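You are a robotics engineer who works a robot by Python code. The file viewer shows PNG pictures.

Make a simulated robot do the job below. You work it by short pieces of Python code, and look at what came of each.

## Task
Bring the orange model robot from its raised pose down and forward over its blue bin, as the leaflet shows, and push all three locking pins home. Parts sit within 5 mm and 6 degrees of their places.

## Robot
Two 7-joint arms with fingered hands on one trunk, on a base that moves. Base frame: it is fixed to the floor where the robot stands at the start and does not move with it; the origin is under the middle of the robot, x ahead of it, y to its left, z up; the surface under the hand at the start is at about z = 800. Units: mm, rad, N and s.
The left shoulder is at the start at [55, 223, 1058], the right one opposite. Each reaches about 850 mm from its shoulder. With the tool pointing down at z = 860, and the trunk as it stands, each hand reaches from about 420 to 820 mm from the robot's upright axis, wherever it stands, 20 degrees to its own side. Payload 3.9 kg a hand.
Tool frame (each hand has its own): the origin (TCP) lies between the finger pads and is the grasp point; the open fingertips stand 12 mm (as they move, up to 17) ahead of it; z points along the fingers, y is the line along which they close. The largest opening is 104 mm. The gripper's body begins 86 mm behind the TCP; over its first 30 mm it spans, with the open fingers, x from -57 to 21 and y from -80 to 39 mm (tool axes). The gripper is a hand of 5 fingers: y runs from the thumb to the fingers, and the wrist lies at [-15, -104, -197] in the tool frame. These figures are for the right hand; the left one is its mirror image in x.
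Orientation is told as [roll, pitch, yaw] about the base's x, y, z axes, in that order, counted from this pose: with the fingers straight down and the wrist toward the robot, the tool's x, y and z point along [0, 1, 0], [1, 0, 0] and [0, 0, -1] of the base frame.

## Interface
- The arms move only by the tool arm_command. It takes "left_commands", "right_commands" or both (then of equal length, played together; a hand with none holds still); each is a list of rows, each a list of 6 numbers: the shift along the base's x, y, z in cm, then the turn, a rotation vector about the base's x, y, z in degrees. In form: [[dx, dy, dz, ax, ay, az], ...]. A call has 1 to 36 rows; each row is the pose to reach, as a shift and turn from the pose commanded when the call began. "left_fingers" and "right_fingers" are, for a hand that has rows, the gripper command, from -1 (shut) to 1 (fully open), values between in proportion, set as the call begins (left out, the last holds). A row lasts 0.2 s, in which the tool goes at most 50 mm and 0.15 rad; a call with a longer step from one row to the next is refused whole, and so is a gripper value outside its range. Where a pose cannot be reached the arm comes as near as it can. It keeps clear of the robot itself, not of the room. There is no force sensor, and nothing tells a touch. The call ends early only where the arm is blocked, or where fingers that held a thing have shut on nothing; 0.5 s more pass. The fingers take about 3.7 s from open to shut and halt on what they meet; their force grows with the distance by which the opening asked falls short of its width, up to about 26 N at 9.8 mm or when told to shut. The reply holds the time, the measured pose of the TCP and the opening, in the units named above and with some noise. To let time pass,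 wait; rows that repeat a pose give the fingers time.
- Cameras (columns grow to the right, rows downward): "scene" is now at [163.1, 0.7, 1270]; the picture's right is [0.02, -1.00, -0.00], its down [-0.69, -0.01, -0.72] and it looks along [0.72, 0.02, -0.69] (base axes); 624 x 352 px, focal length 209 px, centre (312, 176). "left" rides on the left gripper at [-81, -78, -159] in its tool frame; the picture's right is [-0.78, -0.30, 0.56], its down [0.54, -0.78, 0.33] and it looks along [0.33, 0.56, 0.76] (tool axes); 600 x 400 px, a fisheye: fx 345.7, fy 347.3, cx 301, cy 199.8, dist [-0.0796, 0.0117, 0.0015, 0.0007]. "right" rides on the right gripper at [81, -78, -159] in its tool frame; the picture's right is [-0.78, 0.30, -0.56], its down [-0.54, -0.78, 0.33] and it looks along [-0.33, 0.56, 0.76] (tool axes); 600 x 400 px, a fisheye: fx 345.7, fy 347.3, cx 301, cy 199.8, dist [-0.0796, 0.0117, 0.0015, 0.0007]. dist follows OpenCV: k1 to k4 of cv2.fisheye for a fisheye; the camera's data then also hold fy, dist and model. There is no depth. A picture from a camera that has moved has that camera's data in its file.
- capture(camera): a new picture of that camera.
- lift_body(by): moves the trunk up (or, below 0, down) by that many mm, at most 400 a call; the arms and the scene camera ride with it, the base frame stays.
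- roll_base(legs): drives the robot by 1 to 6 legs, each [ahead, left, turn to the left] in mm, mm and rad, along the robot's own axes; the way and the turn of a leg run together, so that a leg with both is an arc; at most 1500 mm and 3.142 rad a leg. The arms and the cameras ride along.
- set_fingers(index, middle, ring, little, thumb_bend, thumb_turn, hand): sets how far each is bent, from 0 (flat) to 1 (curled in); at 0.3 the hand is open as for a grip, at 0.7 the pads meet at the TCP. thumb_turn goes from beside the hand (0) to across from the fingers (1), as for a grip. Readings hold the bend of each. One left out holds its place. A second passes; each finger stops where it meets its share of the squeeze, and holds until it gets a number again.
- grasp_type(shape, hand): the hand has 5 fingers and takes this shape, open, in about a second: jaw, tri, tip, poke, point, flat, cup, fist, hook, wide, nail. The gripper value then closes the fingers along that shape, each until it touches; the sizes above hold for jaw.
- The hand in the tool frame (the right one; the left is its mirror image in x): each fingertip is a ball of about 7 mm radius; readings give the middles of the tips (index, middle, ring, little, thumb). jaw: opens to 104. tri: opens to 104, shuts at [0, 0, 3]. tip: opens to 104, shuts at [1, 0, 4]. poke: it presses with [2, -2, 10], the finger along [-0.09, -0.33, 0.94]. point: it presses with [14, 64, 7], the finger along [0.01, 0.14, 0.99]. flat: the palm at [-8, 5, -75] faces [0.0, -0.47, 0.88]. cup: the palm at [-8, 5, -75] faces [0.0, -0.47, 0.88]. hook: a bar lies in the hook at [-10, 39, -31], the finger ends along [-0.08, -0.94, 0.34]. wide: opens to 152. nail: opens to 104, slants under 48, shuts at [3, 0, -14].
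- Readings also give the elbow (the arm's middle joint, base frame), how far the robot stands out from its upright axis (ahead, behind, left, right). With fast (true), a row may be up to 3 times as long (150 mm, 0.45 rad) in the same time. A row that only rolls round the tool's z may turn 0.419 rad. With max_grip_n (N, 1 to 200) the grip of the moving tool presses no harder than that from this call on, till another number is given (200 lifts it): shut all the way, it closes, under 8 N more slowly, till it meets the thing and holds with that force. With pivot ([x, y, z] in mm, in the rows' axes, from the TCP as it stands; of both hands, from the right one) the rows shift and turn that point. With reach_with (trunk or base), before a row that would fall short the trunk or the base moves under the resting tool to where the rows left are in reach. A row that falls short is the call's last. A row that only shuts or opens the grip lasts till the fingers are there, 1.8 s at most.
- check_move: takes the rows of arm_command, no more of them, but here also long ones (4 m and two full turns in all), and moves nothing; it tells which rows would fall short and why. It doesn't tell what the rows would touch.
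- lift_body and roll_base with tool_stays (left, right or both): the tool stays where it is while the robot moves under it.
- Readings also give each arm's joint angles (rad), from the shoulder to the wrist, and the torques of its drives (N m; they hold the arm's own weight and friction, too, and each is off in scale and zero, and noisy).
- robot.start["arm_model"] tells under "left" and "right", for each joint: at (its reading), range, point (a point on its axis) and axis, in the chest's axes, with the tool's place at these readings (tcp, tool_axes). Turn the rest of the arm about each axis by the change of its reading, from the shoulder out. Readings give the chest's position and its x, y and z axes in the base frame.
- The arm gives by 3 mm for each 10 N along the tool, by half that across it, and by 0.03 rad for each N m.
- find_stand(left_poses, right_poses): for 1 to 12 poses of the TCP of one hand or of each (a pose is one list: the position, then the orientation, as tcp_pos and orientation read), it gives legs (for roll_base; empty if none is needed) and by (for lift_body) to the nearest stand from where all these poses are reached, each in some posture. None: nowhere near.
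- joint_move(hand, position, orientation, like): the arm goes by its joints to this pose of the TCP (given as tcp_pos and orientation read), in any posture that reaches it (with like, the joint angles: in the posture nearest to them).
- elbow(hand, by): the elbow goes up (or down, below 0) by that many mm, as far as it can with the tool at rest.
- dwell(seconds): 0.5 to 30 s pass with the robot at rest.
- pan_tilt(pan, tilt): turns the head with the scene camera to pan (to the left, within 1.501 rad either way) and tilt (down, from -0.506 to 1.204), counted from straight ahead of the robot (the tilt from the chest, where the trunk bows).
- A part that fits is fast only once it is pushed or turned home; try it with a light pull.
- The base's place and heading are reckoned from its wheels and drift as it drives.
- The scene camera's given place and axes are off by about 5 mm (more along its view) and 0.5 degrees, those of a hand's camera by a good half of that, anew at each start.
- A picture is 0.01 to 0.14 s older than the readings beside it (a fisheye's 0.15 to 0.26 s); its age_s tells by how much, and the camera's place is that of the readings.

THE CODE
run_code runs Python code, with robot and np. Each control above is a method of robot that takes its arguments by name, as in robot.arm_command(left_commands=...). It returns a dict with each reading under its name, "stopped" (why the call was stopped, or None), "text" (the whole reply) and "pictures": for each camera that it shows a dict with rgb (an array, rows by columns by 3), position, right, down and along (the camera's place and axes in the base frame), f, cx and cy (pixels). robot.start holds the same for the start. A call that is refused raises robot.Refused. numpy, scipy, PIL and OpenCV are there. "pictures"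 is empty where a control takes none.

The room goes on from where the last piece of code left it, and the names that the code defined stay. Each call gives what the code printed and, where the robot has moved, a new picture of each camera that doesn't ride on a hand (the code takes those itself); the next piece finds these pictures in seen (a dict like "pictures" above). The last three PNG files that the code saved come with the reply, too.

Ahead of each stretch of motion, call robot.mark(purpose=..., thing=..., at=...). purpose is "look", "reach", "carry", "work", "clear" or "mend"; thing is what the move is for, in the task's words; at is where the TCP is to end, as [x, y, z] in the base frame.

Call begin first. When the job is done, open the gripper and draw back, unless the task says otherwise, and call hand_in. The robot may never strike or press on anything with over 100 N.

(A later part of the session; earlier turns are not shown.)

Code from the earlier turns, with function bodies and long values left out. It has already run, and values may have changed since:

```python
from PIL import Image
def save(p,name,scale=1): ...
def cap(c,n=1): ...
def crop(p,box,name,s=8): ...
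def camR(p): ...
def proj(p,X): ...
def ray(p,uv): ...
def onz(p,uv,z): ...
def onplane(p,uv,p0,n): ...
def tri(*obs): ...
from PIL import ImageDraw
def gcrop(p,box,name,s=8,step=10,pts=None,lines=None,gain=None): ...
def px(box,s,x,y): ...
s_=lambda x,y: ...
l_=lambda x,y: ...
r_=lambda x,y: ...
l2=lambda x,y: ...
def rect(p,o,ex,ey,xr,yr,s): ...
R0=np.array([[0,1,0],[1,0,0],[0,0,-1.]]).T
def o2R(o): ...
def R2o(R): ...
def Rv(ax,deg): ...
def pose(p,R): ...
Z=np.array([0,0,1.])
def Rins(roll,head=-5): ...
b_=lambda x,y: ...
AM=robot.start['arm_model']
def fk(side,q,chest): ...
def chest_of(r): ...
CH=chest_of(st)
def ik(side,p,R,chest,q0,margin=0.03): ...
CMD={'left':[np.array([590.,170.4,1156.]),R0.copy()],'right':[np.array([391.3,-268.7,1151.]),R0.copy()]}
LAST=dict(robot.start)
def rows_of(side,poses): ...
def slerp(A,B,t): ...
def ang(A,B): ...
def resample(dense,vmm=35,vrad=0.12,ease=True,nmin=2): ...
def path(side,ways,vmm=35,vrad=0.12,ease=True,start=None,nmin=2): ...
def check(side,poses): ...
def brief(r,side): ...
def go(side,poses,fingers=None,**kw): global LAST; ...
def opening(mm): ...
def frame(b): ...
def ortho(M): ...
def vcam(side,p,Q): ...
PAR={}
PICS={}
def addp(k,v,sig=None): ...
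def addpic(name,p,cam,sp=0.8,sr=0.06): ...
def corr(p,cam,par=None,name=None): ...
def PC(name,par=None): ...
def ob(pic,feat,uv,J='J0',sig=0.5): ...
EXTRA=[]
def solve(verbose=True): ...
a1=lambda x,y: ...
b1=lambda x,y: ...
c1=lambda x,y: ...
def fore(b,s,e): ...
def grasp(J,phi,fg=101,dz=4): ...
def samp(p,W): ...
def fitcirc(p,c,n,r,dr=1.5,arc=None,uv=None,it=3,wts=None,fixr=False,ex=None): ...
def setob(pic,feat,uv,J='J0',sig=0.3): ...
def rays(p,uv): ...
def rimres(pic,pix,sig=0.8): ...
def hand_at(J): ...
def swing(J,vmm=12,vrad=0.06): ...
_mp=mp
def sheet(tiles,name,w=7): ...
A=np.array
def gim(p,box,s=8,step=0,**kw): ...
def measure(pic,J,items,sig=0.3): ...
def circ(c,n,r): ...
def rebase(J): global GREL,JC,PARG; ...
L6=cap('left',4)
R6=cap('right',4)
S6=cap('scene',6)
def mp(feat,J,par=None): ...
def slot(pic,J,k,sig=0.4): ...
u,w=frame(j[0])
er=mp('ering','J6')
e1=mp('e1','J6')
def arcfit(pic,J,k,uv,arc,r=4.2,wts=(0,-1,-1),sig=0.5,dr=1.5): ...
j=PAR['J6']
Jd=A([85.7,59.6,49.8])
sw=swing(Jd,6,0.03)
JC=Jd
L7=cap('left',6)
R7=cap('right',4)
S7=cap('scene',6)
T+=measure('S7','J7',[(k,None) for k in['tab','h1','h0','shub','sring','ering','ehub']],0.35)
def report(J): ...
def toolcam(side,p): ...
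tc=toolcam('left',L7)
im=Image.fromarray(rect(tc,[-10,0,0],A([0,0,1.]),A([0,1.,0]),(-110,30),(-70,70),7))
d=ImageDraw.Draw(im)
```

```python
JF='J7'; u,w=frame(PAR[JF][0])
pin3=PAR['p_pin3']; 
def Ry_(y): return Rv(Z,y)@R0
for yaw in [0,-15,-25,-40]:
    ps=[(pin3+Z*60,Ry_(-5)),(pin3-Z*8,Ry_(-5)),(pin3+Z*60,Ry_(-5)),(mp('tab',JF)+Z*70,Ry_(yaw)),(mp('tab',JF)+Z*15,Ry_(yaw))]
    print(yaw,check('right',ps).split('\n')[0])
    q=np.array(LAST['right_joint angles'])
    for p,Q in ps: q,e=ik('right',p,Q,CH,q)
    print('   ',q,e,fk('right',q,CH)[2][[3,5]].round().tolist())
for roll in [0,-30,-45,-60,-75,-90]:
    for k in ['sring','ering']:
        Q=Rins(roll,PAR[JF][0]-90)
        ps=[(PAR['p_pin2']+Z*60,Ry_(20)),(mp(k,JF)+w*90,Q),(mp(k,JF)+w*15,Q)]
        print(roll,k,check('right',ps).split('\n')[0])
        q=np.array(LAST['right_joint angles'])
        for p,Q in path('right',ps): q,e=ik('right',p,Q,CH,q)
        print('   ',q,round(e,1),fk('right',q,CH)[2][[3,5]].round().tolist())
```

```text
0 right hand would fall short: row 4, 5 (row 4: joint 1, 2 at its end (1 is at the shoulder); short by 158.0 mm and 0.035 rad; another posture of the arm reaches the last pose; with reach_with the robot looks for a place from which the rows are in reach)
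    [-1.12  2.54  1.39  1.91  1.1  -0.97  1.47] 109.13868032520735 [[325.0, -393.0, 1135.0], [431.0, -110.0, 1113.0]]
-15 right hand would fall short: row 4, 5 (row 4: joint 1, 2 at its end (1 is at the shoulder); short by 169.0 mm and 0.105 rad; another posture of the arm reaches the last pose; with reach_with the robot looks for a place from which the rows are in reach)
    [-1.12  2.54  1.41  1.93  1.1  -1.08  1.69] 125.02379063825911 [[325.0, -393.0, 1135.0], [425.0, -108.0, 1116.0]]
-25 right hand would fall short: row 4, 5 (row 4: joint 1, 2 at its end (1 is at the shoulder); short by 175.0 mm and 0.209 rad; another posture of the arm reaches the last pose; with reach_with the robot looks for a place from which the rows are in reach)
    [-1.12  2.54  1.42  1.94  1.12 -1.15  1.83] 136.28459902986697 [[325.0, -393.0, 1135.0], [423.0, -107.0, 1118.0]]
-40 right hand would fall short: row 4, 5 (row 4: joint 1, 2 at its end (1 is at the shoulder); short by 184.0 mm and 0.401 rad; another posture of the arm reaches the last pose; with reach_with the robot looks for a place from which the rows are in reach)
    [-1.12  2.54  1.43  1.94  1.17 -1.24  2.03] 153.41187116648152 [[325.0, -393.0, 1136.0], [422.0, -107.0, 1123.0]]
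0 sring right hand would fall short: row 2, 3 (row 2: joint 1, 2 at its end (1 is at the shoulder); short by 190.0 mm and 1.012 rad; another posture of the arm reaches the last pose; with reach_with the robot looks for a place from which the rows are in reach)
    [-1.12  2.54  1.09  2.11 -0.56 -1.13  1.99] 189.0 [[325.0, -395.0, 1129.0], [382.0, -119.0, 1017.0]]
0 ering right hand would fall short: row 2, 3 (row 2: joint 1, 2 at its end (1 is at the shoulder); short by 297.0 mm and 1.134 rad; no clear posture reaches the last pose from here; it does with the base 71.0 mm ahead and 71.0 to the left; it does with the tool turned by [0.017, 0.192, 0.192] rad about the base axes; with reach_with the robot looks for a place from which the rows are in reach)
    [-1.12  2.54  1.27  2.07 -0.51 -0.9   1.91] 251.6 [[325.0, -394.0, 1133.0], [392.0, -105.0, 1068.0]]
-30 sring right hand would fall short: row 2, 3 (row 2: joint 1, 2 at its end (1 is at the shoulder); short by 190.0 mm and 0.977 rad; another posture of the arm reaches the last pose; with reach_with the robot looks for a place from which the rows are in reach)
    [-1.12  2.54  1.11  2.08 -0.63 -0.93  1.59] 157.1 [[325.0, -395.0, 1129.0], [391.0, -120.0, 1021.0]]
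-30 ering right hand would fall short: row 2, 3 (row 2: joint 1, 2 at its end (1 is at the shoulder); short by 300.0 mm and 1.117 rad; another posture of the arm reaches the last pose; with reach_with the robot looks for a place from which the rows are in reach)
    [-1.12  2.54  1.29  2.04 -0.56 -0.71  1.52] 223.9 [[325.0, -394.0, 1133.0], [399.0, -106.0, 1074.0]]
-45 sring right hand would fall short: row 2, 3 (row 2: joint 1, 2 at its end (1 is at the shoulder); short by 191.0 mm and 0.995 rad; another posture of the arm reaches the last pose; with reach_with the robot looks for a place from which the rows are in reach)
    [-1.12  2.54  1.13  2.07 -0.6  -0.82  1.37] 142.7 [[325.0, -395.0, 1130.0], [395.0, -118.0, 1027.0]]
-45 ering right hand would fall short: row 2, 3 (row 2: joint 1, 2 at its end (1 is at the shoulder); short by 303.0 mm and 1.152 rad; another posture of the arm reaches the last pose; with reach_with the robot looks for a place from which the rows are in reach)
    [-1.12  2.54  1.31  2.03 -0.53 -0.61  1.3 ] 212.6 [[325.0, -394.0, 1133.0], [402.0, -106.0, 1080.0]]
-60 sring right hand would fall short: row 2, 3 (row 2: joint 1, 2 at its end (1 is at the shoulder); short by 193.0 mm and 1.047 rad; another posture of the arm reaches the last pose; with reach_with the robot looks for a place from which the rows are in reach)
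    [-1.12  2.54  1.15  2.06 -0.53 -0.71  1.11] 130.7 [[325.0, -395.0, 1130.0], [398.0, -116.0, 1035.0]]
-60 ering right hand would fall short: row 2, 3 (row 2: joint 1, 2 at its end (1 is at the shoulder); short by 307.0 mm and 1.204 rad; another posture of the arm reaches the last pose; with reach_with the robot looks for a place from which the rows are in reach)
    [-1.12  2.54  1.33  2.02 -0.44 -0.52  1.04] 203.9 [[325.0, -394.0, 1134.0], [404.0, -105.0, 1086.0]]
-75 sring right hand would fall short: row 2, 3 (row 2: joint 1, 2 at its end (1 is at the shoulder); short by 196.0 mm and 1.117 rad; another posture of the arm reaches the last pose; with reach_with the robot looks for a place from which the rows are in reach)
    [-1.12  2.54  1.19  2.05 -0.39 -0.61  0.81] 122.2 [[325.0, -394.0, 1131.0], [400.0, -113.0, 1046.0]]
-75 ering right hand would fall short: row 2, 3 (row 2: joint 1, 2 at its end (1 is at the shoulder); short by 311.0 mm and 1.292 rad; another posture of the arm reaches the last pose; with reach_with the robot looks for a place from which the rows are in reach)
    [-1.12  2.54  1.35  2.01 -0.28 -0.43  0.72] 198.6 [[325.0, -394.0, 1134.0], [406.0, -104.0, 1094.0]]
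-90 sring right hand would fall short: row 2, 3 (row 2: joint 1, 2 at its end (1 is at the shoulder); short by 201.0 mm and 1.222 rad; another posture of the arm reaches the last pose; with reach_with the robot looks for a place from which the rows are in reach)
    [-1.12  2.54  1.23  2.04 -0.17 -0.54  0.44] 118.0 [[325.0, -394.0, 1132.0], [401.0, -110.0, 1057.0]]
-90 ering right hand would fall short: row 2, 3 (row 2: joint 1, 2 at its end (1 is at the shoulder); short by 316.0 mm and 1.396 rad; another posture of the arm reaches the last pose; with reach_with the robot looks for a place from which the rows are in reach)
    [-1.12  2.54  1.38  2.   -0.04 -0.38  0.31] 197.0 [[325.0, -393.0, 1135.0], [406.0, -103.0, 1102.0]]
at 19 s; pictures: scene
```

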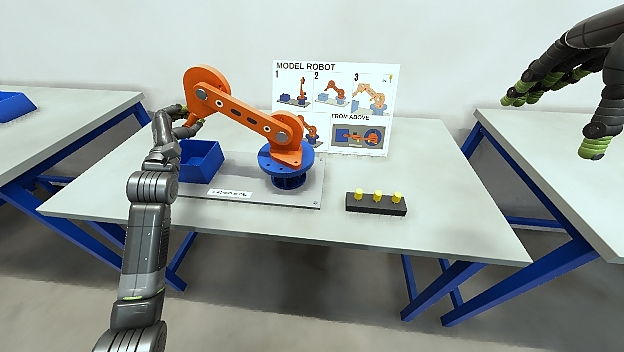

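```python
qs=np.array(LAST['right_joint angles']); CH=chest_of(LAST)
rng=np.random.default_rng(0); rg=np.array(AM['right']['range'])
def sols(side,p,Q,n=40,ch=None):
    ch=ch or CH; out=[]
    for i in range(n):
        q,e=ik(side,p,Q,ch,rng.uniform(rg[:,0],rg[:,1]))
        if e<0.5: out.append(q)
    return sorted(out,key=lambda q:fk(side,q,ch)[2][3][2])
for q in sols('right',pin3+Z*50,Ry_(0),60):
    if q[5]<0: print(q,fk('right',q,CH)[2][3].round())
print()
for q in sols('right',mp('tab',JF)+Z*15,Ry_(-20),60):
    if q[5]<0: print(q,fk('right',q,CH)[2][3].round())
print()
for q in sols('right',mp('ering',JF)+w*15,Rins(-50),40):
    print(q,fk('right',q,CH)[2][3].round())
```

```text
[ 1.    0.48 -0.37  2.02  0.57 -1.98  0.56] [ 285. -370.  877.]
[ 1.    0.48 -0.37  2.02  0.57 -1.98  0.56] [ 285. -370.  877.]
[ 1.    0.48 -0.37  2.02  0.57 -1.98  0.56] [ 285. -370.  877.]
[ 1.04  0.56 -0.45  2.02  0.65 -1.92  0.64] [ 283. -392.  894.]
[ 1.11  0.66 -0.57  2.02  0.75 -1.84  0.74] [ 279. -417.  919.]
[ 1.15  0.71 -0.64  2.02  0.79 -1.8   0.78] [ 277. -428.  932.]
[ 1.23  0.78 -0.75  2.02  0.86 -1.73  0.85] [ 274. -444.  955.]
[ 1.57  0.93 -1.21  2.02  1.03 -1.49  1.02] [ 263. -476. 1033.]
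[ 1.7   0.95 -1.37  2.02  1.07 -1.42  1.06] [ 259. -480. 1057.]
[ 1.9   0.96 -1.61  2.02  1.13 -1.31  1.12] [ 254. -482. 1092.]
[ 1.96  0.96 -1.68  2.02  1.14 -1.28  1.14] [ 253. -481. 1102.]
[-1.12  2.19  1.38  2.02  1.16 -1.24  1.15] [ 251. -480. 1114.]
[ 2.05  0.95 -1.79  2.02  1.17 -1.23  1.16] [ 251. -480. 1119.]
[-0.88  2.24  1.08  2.02  1.23 -1.09  1.22] [ 245. -470. 1161.]
[ 2.45  0.81 -2.31  2.02  1.28 -0.93  1.28] [ 239. -453. 1203.]
[-0.63  2.37  0.74  2.02  1.31 -0.87  1.3 ] [ 237. -443. 1220.]
[-0.49  2.51  0.52  2.02  1.37 -0.69  1.36] [ 231. -409. 1263.]
[-0.48  2.54  0.5   2.02  1.37 -0.66  1.37] [ 231. -403. 1269.]
[-0.48  2.54  0.5   2.02  1.37 -0.66  1.37] [ 231. -403. 1269.]
[-0.48  2.54  0.5   2.02  1.37 -0.66  1.37] [ 231. -403. 1269.]
[-0.48  2.54  0.5   2.02  1.37 -0.66  1.37] [ 231. -403. 1269.]

[ 1.52 -0.09 -1.02  1.33  0.48 -1.98  1.3 ] [ 373. -176. 1001.]
[ 1.52 -0.1  -1.02  1.33  0.48 -1.98  1.3 ] [ 373. -176. 1001.]
[ 1.52 -0.09 -1.02  1.33  0.48 -1.98  1.3 ] [ 373. -176. 1001.]
[ 1.52 -0.1  -1.02  1.33  0.48 -1.98  1.3 ] [ 373. -176. 1001.]
[ 1.52 -0.09 -1.02  1.33  0.48 -1.98  1.3 ] [ 373. -176. 1001.]
[ 1.52 -0.09 -1.02  1.33  0.48 -1.98  1.3 ] [ 373. -176. 1001.]
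[ 1.52 -0.09 -1.02  1.33  0.48 -1.98  1.3 ] [ 373. -176. 1001.]
[ 1.52 -0.09 -1.02  1.33  0.48 -1.98  1.3 ] [ 373. -176. 1001.]
[ 1.52 -0.09 -1.02  1.33  0.48 -1.98  1.3 ] [ 373. -176. 1001.]
[ 1.54 -0.08 -1.05  1.33  0.51 -1.97  1.32] [ 374. -179. 1006.]
[ 1.54 -0.08 -1.06  1.33  0.53 -1.96  1.33] [ 375. -181. 1008.]
[ 1.57 -0.07 -1.1   1.33  0.58 -1.95  1.36] [ 376. -185. 1016.]
[ 1.62 -0.04 -1.17  1.33  0.67 -1.91  1.42] [ 379. -192. 1032.]
[ 1.64 -0.04 -1.19  1.33  0.7  -1.9   1.43] [ 379. -194. 1036.]
[ 1.99  0.01 -1.69  1.33  1.21 -1.58  1.65] [ 370. -208. 1142.]
[ 2.05  0.   -1.77  1.33  1.29 -1.52  1.68] [ 365. -205. 1159.]
[ 2.08 -0.   -1.81  1.33  1.33 -1.49  1.68] [ 362. -204. 1167.]
[ 2.12 -0.01 -1.86  1.33  1.38 -1.45  1.69] [ 358. -200. 1178.]
[ 2.2  -0.04 -1.98  1.33  1.49 -1.35  1.71] [ 348. -192. 1200.]

[ 1.02 -0.37 -0.94  1.34 -1.02 -0.69  0.26] [289. -90. 873.]
[ 1.02 -0.37 -0.94  1.34 -1.02 -0.69  0.26] [289. -90. 873.]
[ 1.02 -0.37 -0.94  1.34 -1.02 -0.69  0.26] [289. -90. 873.]
[ 1.02 -0.37 -0.94  1.34 -1.02 -0.69  0.26] [289. -90. 873.]
[ 1.02 -0.37 -0.94  1.34 -1.02 -0.69  0.26] [289. -90. 873.]
[ 1.02 -0.37 -0.94  1.34 -1.02 -0.69  0.26] [289. -90. 873.]
[ 1.27 -0.25 -1.22  1.34 -0.84 -0.92  0.5 ] [ 337. -126.  926.]
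[ 1.31 -0.23 -1.27  1.34 -0.81 -0.95  0.54] [ 343. -130.  935.]
[ 1.42 -0.21 -1.4   1.34 -0.72 -1.04  0.64] [ 356. -138.  966.]
[ 1.7  -0.2  -1.71  1.34 -0.49 -1.21  0.91] [ 370. -140. 1046.]
[ 1.79 -0.22 -1.81  1.34 -0.4  -1.25  1.01] [ 369. -134. 1074.]
[ 1.83 -0.23 -1.86  1.34  2.78  1.27 -2.09] [ 367. -131. 1085.]
[ 1.87 -0.24 -1.91  1.34 -0.32 -1.28  1.09] [ 364. -128. 1097.]
at 19 s; pictures: none, as the robot has not moved
```

```python
pre3=pin3+Z*65
qe,e=ik('right',pre3,Ry_(0),CH,A([1.45,0.88,-1.05,2.02,0.97,-1.57,0.97])); print(qe,e)
for t in np.linspace(0,1,9):
    a,b,c,_=fk('right',qs+(qe-qs)*t,CH); print(a.round(),np.degrees(R2o(b)).round(),c[3].round())
```

```text
[ 1.48  0.88 -1.03  2.01  1.01 -1.6   0.96] 0.00010144931536423909
[ 390. -270. 1151.] [ 0.  0. -0.] [  63. -475. 1269.]
[ 394. -344. 1134.] [ 5. -1. -9.] [  41. -509. 1221.]
[ 398. -395. 1098.] [  9.  -0. -16.] [  34. -533. 1167.]
[ 409. -417. 1051.] [ 13.   2. -19.] [  45. -548. 1113.]
[ 429. -411. 1004.] [ 15.   4. -19.] [  73. -552. 1064.]
[ 455. -381.  965.] [ 15.   6. -16.] [ 115. -545. 1027.]
[ 482. -332.  938.] [ 12.   6. -12.] [ 165. -528. 1005.]
[ 506. -274.  926.] [ 7.  4. -6.] [ 219. -502. 1000.]
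[ 524. -213.  927.] [ 0. -0. -0.] [ 270. -467. 1013.]
at 19 s; pictures: none, as the robot has not moved
```

```python
robot.mark(purpose='reach',thing="first locking pin",at=[float(a) for a in pre3])
r=robot.grasp_type(shape='tri',hand='right'); brief(r,'right')
r=robot.joint_move(hand='right',position=[float(a) for a in pre3],orientation=[0.,0.,0.],like=[float(a) for a in qe])
CMD['right']=[pre3.copy(),R0.copy()]; LAST=r; brief(r,'right'); print(r['text'])
R8=cap('right',6); S8=cap('scene',4); L8=cap('left',4)
gcrop(corr(R8,'right'),(0,0,600,400),'a.png',2.5,50,pts=[PAR['p_pin%d'%i] for i in(1,2,3)]+[PAR['p_screwFR'],PAR['p_screwBR'],PAR['p_leafBR'],PAR['p_fa_BR']])
```

```text
t 19.5 stopped None | tcp [ 392.3 -267.8 1148.6] err [ 1.   0.9 -2.4] rot err deg [ 0.06 -0.   -0.06] w 102.2
  q [0.183, 2.232, 0.663, 1.993, 2.033, -1.306, 0.768] tau [6.46, 7.57, 5.02, -3.49, -0.72, 0.74, -0.11] elbow [63.8, -475.6, 1267.0] chest [15.2, -2.0, 1064.0]
  tips [[9.2, 59.1, 2.4], [-8.9, 58.8, 4.4], [-25.0, -7.0, -52.5], [-37.7, -9.1, -57.0], [-0.2, -59.0, 1.9]] bend [0.31, 0.3, 0.93, 0.93, 0.3, 0.97]
t 23.4 stopped None | tcp [ 524.4 -213.4  924.7] err [ 0.1  -0.09 -2.23] rot err deg [ 0.34  0.11 -0.23] w 102.2
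  q [1.461, 0.885, -1.007, 2.019, 1.009, -1.616, 0.965] tau [15.44, 2.21, 7.65, 0.07, -0.76, 0.46, -0.01] elbow [270.5, -464.3, 1008.2] chest [18.1, -0.7, 1062.8]
  tips [[9.2, 59.1, 2.4], [-8.9, 58.8, 4.4], [-24.6, -6.7, -55.5], [-36.3, -8.1, -60.8], [0.2, -59.4, 2.2]] bend [0.31, 0.3, 0.95, 0.96, 0.3, 0.97]
time: 23.4
left_tcp_pos: [663.0, 326.4, 1002.3]
left_orientation: [-1.333, -0.711, 1.045]
left_width: 16.1
left_shape: jaw
left_bend: [0.67, 0.67, 0.64, 0.52, 0.62, 1.0]
left_fingertips: [[-7.0, 11.9, 3.5], [10.8, 12.1, 2.5], [26.9, 16.0, -1.6], [43.1, 33.1, -13.2], [-0.1, -14.5, 2.0]]
left_joint angles: [0.567, 0.349, 0.079, 1.833, 0.056, -0.443, 1.115]
left_joint torques: [11.78, 7.54, 5.35, 6.41, -0.57, 1.25, 0.25]
left_elbow: [194.9, 336.6, 782.9]
right_tcp_pos: [524.4, -213.4, 924.7]
right_orientation: [0.006, 0.002, -0.004]
right_width: 102.2
right_shape: tri
right_bend: [0.31, 0.3, 0.95, 0.96, 0.3, 0.97]
right_fingertips: [[9.2, 59.1, 2.4], [-8.9, 58.8, 4.4], [-24.6, -6.7, -55.5], [-36.3, -8.1, -60.8], [0.2, -59.4, 2.2]]
right_joint angles: [1.461, 0.885, -1.007, 2.019, 1.009, -1.616, 0.965]
right_joint torques: [15.44, 2.21, 7.65, 0.07, -0.76, 0.46, -0.01]
right_elbow: [270.5, -464.3, 1008.2]
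trunk travel left (down, up): [-181.0, 210.0]
robot x, y, heading: [2.5, 1.7, -0.002]
stands out: [682.0, 421.0, 413.0, 543.0]
chest position: [18.1, -0.7, 1062.8]
chest axes: [[0.9873, 0.0001, -0.1591], [0.0, 1.0, 0.0006], [0.1591, -0.0006, 0.9873]]
head pan, tilt: [0.017, 0.606]
at 23 s; pictures: scene, a.png
```

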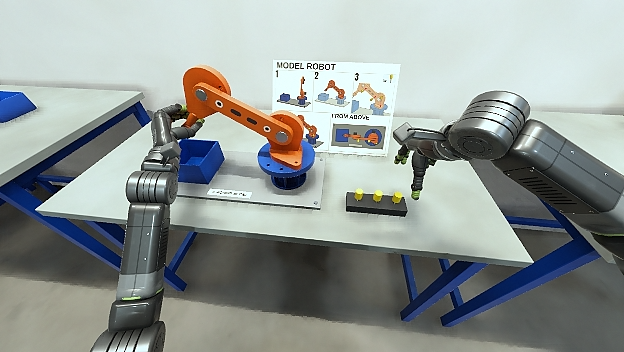

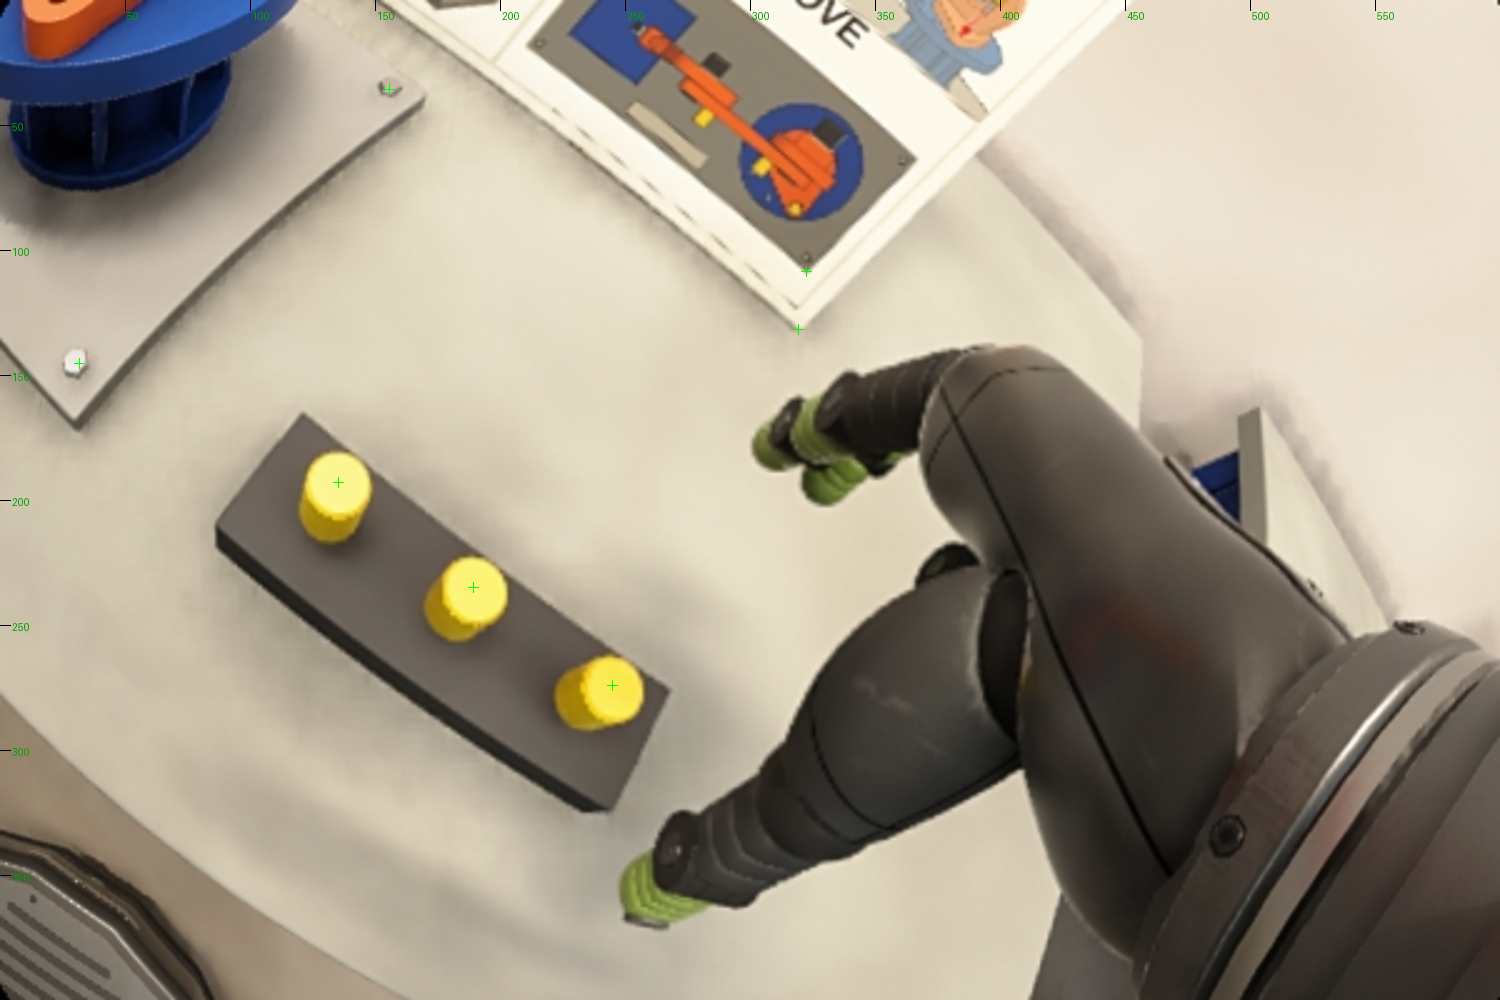

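```python
addpic('R8',R8,'right')
lines=[]
for pic in ['R8','R7','R0']:
    for i in (1,2,3):
        f=fitcirc(PC(pic),PAR['p_pin%d'%i],Z,9.5,dr=2.2,wts=[-.3,-.3,-1],it=5); print(pic,i,f['uv'],f['r'],f['rms']); setob(pic,'pin%d'%i,f['uv'],sig=0.3)
        if pic=='R8': lines.append(f['line'])
for k,uv in [('screwFR',(75,362)),('screwBR',(389,88)),('leafBR',(798,329)),('fa_BR',(806,270)),('fa_TR',(917,160)),('fa_BL',(526,45)),('cornerFR',(76,419)),('cornerBR',(425,96))]: ob('R8',k,A(uv)/2.5,sig=0.7)
for k,a,b in [('hBL',(303,412),(752,863)),('hFL',(215,527),(636,992)),('hBR',(670,690),(1201,1228)),('hFR',(613,810),(1102,1378))]:
    addp('p_'+k,tri((PC('R8'),A(a)/2.5),(PC('R0'),A(b)/6))[0]); ob('R8',k,A(a)/2.5,sig=0.6); ob('R0',k,A(b)/6,sig=0.6)
ob('L1','hBR',c1(1388,468),sig=.7); ob('L1','hFR',c1(1493,540),sig=.7)
EXTRA.append(lambda P,c:np.array([P['p_'+k][2]-P['p_hBL'][2] for k in('hFL','hBR','hFR')])/0.3)
sd=solve()
p3=PAR['p_pin3']
gcrop(PC('R8'),(80,155,280,335),'a.png',6,10,lines=[circ(PAR['p_pin%d'%i]-Z*h,Z,9.3) for i in(1,2,3) for h in(0,25)])
tc=toolcam('right',R8); tips=A(LAST['right_fingertips'])[[0,1,4]]
gcrop(tc,(230,130,400,390),'b.png',5,10,pts=tips,lines=[circ(t,(t-tc['position'])/np.linalg.norm(t-tc['position']),7) for t in tips])
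```

```text
R8 1 [135.31 193.71] 9.664728614853512 0.36389252915019743
R8 2 [189.96 236.14] 9.74530079480527 0.3101027661614038
R8 3 [245.35 275.85] 9.9452043926979 0.3141046689207113
R7 1 [131.98 155.83] 9.809141727316554 0.3066987296832634
R7 2 [157.09 176.34] 9.600941216016524 0.2973126593592935
R7 3 [183.58 197.33] 9.951286793737003 0.1800095932641228
R0 1 [131.7  156.04] 9.90631797489987 0.2622231318714013
R0 2 [156.93 176.66] 9.528760579023773 0.22676670742295588
R0 3 [183.25 197.84] 9.962716715789405 0.29784618157397363
cost 90.1 dof 279
m_scene [-1.1  -1.28 -8.25  0.13  0.35  0.55] +- [1.88 2.18 1.95 0.21 0.18 0.16]
m_left [ 0.63 -1.34 -0.04 -0.01  0.04  0.19] +- [1.07 1.01 0.94 0.12 0.13 0.11]
m_right [ 0.71  1.33 -4.89  0.02 -0.08 -0.04] +- [1.44 1.6  1.29 0.15 0.13 0.14]
C [632.35  88.96] +- [0.88 0.84]
zs [980.28] +- [1.03]
du [0.02] +- [0.26]
LU [201.98] +- [0.87]
wf [26.95] +- [0.71]
wh [2.12] +- [0.53]
wd [7.43] +- [0.83]
rs [40.71] +- [0.44]
re [40.46] +- [0.24]
rb [66.73] +- [0.35]
zd [905.97] +- [1.32]
zt [922.95] +- [1.29]
at [124.59] +- [0.35]
a1 [174.83] +- [0.23]
a2 [210.1] +- [0.31]
Rd [81.68] +- [0.37]
LF [136.17] +- [2.73]
ww [16.93] +- [1.97]
ae1 [100.27] +- [0.29]
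ae2 [144.93] +- [0.37]
wm1 [-37.] +- [10.]
wm2 [-68.] +- [10.]
J0 [15.02  0.33 35.43] +- [0.37 0.16 0.24]
corner [84.87 16.63] +- [0.59 0.32]
p_screwFR [529.52   2.73 815.33] +- [1.21 1.12 2.11]
p_cornerFR [514.56 -10.25 811.07] +- [1.15 1.1  1.97]
p_screwBR [718.16 -14.29 815.32] +- [2.01 1.3  2.13]
p_cornerBR [730.28 -29.02 811.08] +- [1.74 1.25 1.97]
p_screwFL [572.37 482.04 815.31] +- [1.86 2.61 2.13]
p_pin1 [ 532.88 -113.05  863.09] +- [1.05 1.08 1.52]
p_pin2 [ 528.59 -162.53  863.11] +- [1.1  1.19 1.51]
p_pin3 [ 523.94 -212.16  863.14] +- [1.17 1.34 1.52]
p_leafBR [ 751.01 -247.8   807.86] +- [2.16 1.86 2.53]
p_leafTR [ 902.55 -262.39 1066.36] +- [5.99 2.14 2.04]
p_fa_TL [822.18 -53.28 896.61] +- [2.09 1.44 2.03]
p_fa_TR [ 805.3  -236.04  896.61] +- [2.31 1.79 2.03]
p_fa_BR [ 766.33 -231.77  828.52] +- [1.8  1.72 1.96]
p_fa_BL [782.43 -49.56 828.5 ] +- [1.82 1.29 1.96]
p_leafTL [ 941.64  158.13 1066.34] +- [5.28 1.64 2.02]
as1 [58.] +- [10.]
p_signBL [1140.59  304.88 1249.29] +- [11.26  2.63  2.48]
J4 [41.32  0.32 36.16] +- [0.53 0.21 0.39]
a0 [139.59] +- [0.33]
J5 [80.77  0.35 36.35] +- [0.43 0.18 0.31]
ae0 [55.21] +- [0.36]
as0 [0.] +- [3.]
tslot1 [0.33] +- [0.]
tslot2 [0.67] +- [0.]
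J6 [85.39 55.1  50.46] +- [0.34 0.22 0.39]
J7 [85.22 59.66 49.73] +- [0.36 0.21 0.64]
p_hBL [559.75 -86.32 830.22] +- [1.25 1.17 2.  ]
p_hFL [510.3  -82.42 830.24] +- [1.15 1.17 2.02]
p_hBR [ 545.4  -242.84  830.23] +- [1.34 1.59 2.  ]
p_hFR [ 496.98 -238.9   830.2 ] +- [1.3  1.59 2.  ]
  big L4 signBL [2.84 0.05]
at 23 s; pictures: a.png, b.png
```

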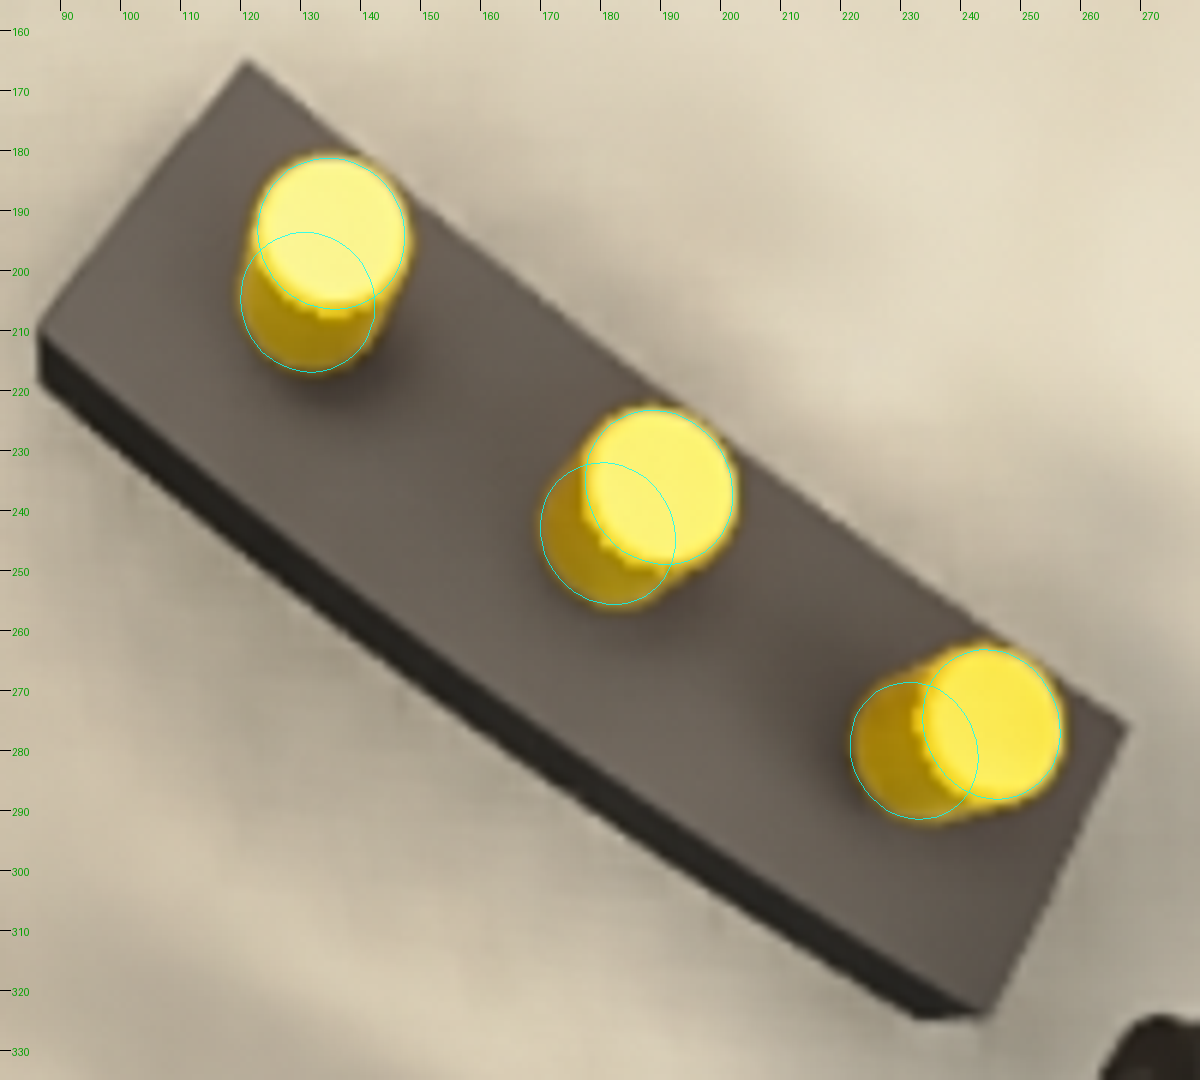

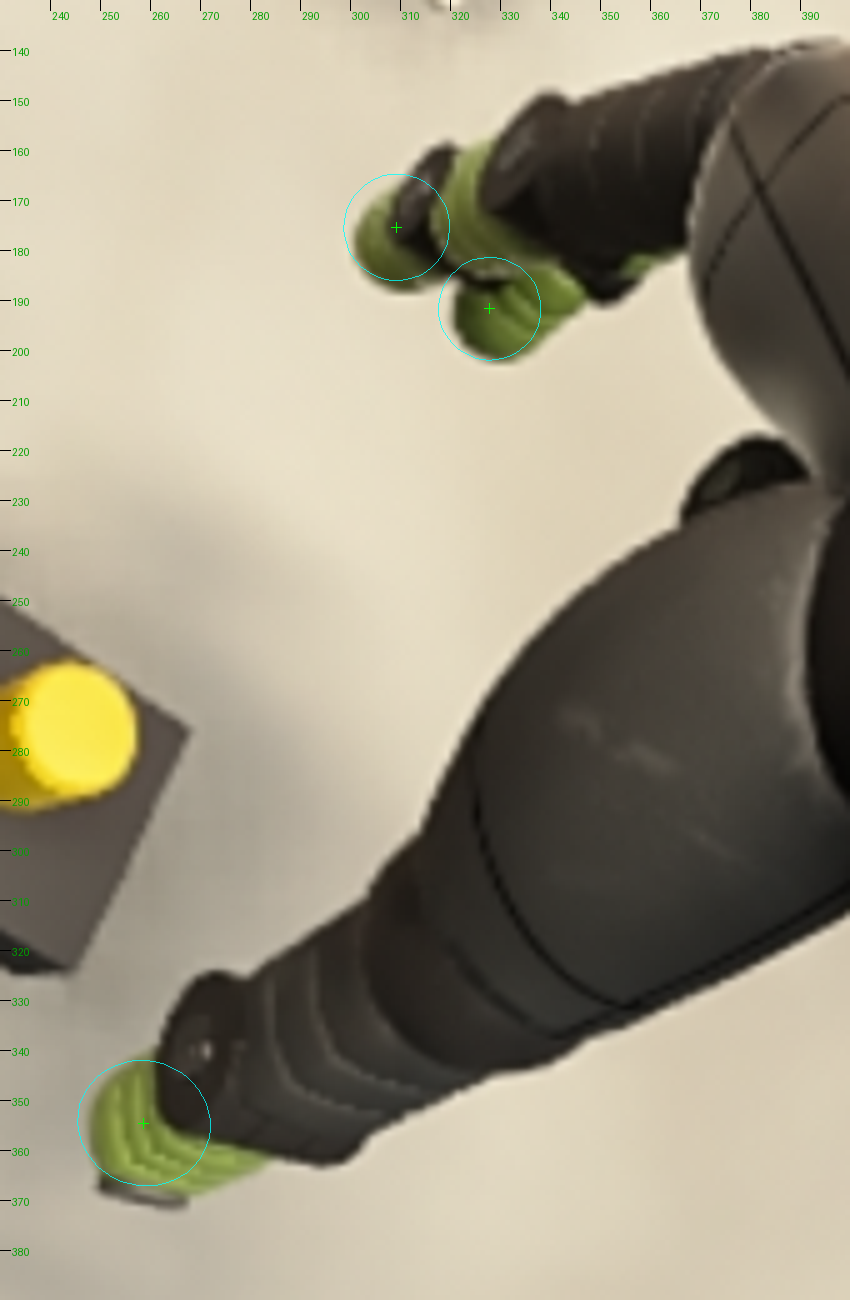

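```python
g3=PAR['p_pin3']+A([0,0,-7.5])
robot.mark(purpose='reach',thing="first locking pin",at=[float(a) for a in g3])
r=go('right',path('right',[(g3,R0)],vmm=10),fingers=opening(36))
print('fk',fk('right',r['right_joint angles'],(A([17,-0.5,1063.6]),chest_of(r)[1]))[0])
R9=cap('right',6); S9=cap('scene',4); addpic('R9',R9,'right')
gcrop(PC('R9'),(80,120,400,360),'a.png',4.5,10,lines=[circ(PAR['p_pin%d'%i]-Z*h,Z,9.8) for i in(1,2,3) for h in(0,24)],pts=[PAR['p_'+k] for k in('hFL','hBR','hFR','hBL')])
gcrop(corr(S9,'scene'),(335,130,455,225),'b.png',10,10)
```

```text
t 25.7 stopped None | tcp [ 523.  -212.6  856.3] err [-0.94 -0.44  0.66] rot err deg [ 0.34  0.23 -0.29] w 35.4
  q [1.306, 0.911, -1.061, 2.047, 0.867, -1.491, 1.004] tau [14.23, 3.3, 7.62, 0.65, -0.94, 0.67, -0.06] elbow [255.2, -472.0, 978.7] chest [18.1, -0.7, 1062.8]
  tips [[9.1, 25.0, 3.7], [-9.5, 24.9, 3.6], [-24.6, -6.7, -55.5], [-37.2, -8.1, -62.0], [0.4, -25.8, 3.7]] bend [0.56, 0.57, 0.95, 0.96, 0.56, 1.0]
fk [ 521.35 -211.72  856.54]
at 26 s; pictures: scene, a.png, b.png
```

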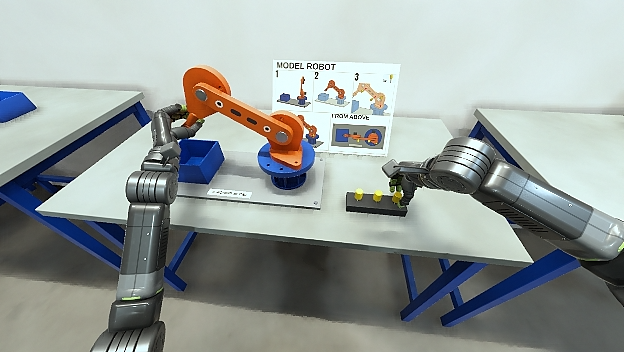

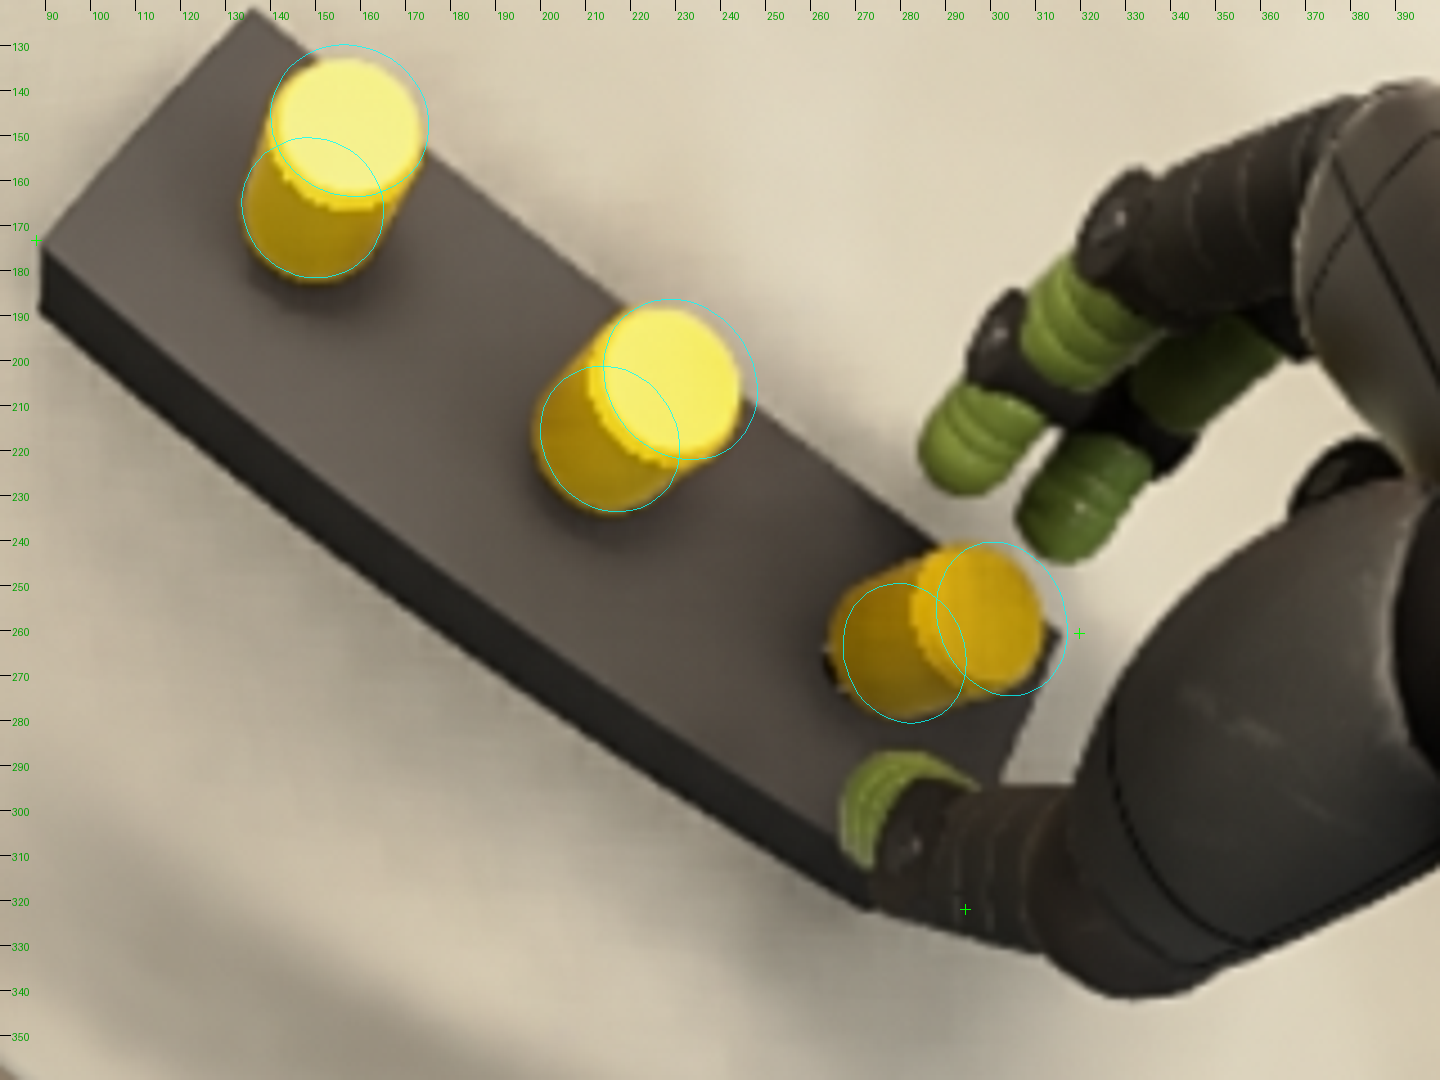

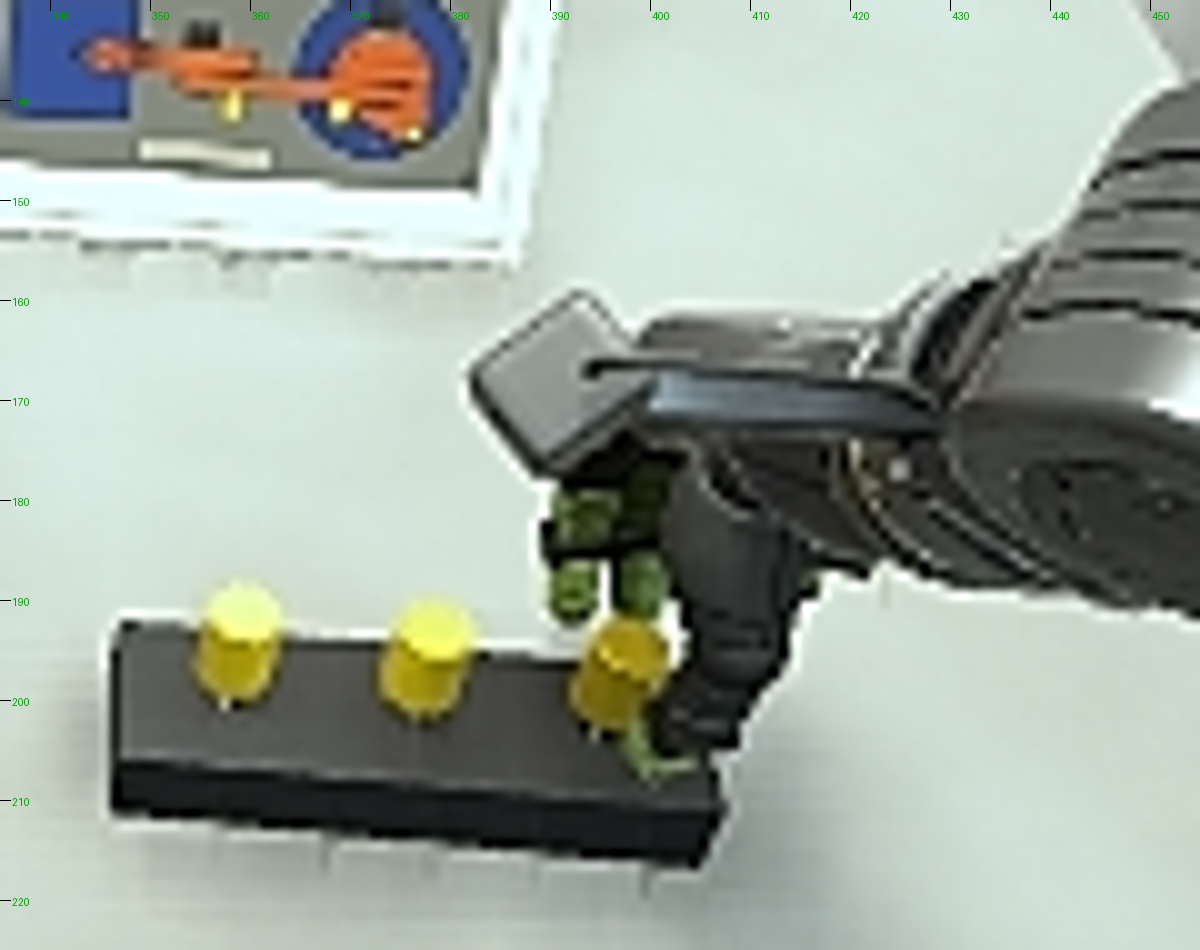

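```python
def tcam_nom(side):
    return vcam(side,np.zeros(3),np.eye(3))
TCN={s:tcam_nom(s) for s in('left','right')}
def handpose(pic,par=None,cam=None):
    side=PICS[pic][1]; c=cam or PC(pic,par); t=corr(TCN[side],side,par)
    Q=camR(c).T@camR(t); return c['position']-Q@t['position'],Q
def tipres(side,pts,uvs,sig=1.0):
    pts=A(pts); uvs=A(uvs)
    return lambda P,c:((proj(corr(TCN[side],side,P),pts)-uvs)/sig).ravel()
def tipres2(hpic,pic,pts,uvs,sig=0.5):
    pts=A(pts); uvs=A(uvs)
    def fn(P,c):
        p,Q=handpose(hpic,P,c[hpic]); return ((proj(c[pic],p+pts@Q.T)-uvs)/sig).ravel()
    return fn
r9=lambda x,y:px((80,120),4.5,x,y)
tips9=A(LAST['right_fingertips'])[[0,1,4]]; tc=toolcam('right',R9); lines=[]; uvs=[]
for t,uv,arc in zip(tips9,[r9(965,450),r9(1062,517),r9(895,805)],[[(150,320)],[(150,320)],[(70,200)]]):
    n=-(t-tc['position'])/np.linalg.norm(t-tc['position']); ex=tc['right']-n*(n@tc['right'])
    f=fitcirc(tc,t,n,6.5,dr=1.5,arc=arc,uv=uv,ex=ex); print(f['uv'],proj(tc,t),f['r'],f['rms']); lines.append(f['line']); uvs.append(f['uv'])
gcrop(tc,(255,190,345,330),'b.png',9,10,pts=tips9,lines=lines)
lines=[]
for i,uv in [(1,r9(345,130)),(2,r9(665,385)),(3,r9(977,618))]:
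    f=fitcirc(PC('R9'),PAR['p_pin%d'%i],Z,9.3,dr=1.6,uv=uv,it=5); print(i,f['uv'],f['r'],f['rms']); setob('R9','pin%d'%i,f['uv'],sig=0.5); lines.append(f['line'])
    f=fitcirc(PC('R8'),PAR['p_pin%d'%i],Z,9.5,dr=1.8,it=5); print(i,f['uv'],f['r'],f['rms']); setob('R8','pin%d'%i,f['uv'],sig=0.4)
gcrop(PC('R9'),(80,120,400,360),'a.png',4.5,10,lines=lines)
for k,uv in [('hBL',r9(252,7)),('hFL',r9(39,244)),('hBR',r9(1062,633))]: ob('R9',k,uv,sig=0.6)
addpic('S9',S9,'scene'); s9=lambda x,y:px((335,130),10,x,y)
for k,uv in [('pin1',s9(243,610)),('pin2',s9(434,629)),('pin3',s9(631,647)),('hBL',s9(116,619)),('hFL',s9(110,757)),('hFR',s9(728,812)),('leafBR',s9(520,267)),('fa_BR',s9(477,191))]: ob('S9',k,uv,sig=0.5)
sd=solve(False); print({k:PAR[k] for k in['m_right','m_scene','m_left','p_pin1','p_pin3','LU','d_R8','d_R9']})
p,Q=handpose('R9'); print('hand',p,'pin in tool',Q.T@(PAR['p_pin3']-p),'scene tips',proj(PC('S9'),p+tips9@Q.T), proj(toolcam('right',R9),tips9))
```

```text
[294.78 219.7 ] [[292.58 217.99]] 6.5983771978005965 0.08698768137972758
[316.71 234.61] [[315.9  233.33]] 6.79712342209584 0.1899034177403169
[280.63 300.63] [[277.06 299.74]] 7.884375192113093 0.11507375072819055
1 [156.94 149.59] 9.629695009694341 0.1744293833137077
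1 [135.36 194.11] 9.84043348026923 0.2850527745405393
2 [227.91 205.59] 9.588459362230415 0.1775231878826469
2 [189.86 236.39] 9.828763816968394 0.22830324373707114
3 [297.66 257.4 ] 9.596423821827951 0.3158131428522212
3 [245.08 275.83] 10.011051896552422 0.2414780196310349
cost 109.1 dof 307
  big L4 signBL [2.88 0.08]
{'m_right': array([ 2.33,  1.6 , -7.11,  0.21, -0.1 ,  0.01]), 'm_scene': array([-1.02, -0.41, -9.72,  0.15,  0.32,  0.52]), 'm_left': array([ 0.14, -1.04, -0.58, -0.05,  0.03,  0.15]), 'p_pin1': array([ 532.92, -114.14,  860.35]), 'p_pin3': array([ 523.94, -214.04,  860.31]), 'LU': array([202.46]), 'd_R8': array([-0.92, -0.16,  1.94,  0.01, -0.  , -0.01]), 'd_R9': array([ 1.  , -0.07, -1.31, -0.  , -0.01,  0.01])}
hand [ 523.62 -211.8   857.58] pin in tool [-2.24  0.31 -2.73] scene tips [[390.74 189.26]
 [397.62 189.43]
 [398.95 203.98]] [[289.95 216.18]
 [313.11 231.42]
 [274.29 296.97]]
at 26 s; pictures: b.png, a.png
```

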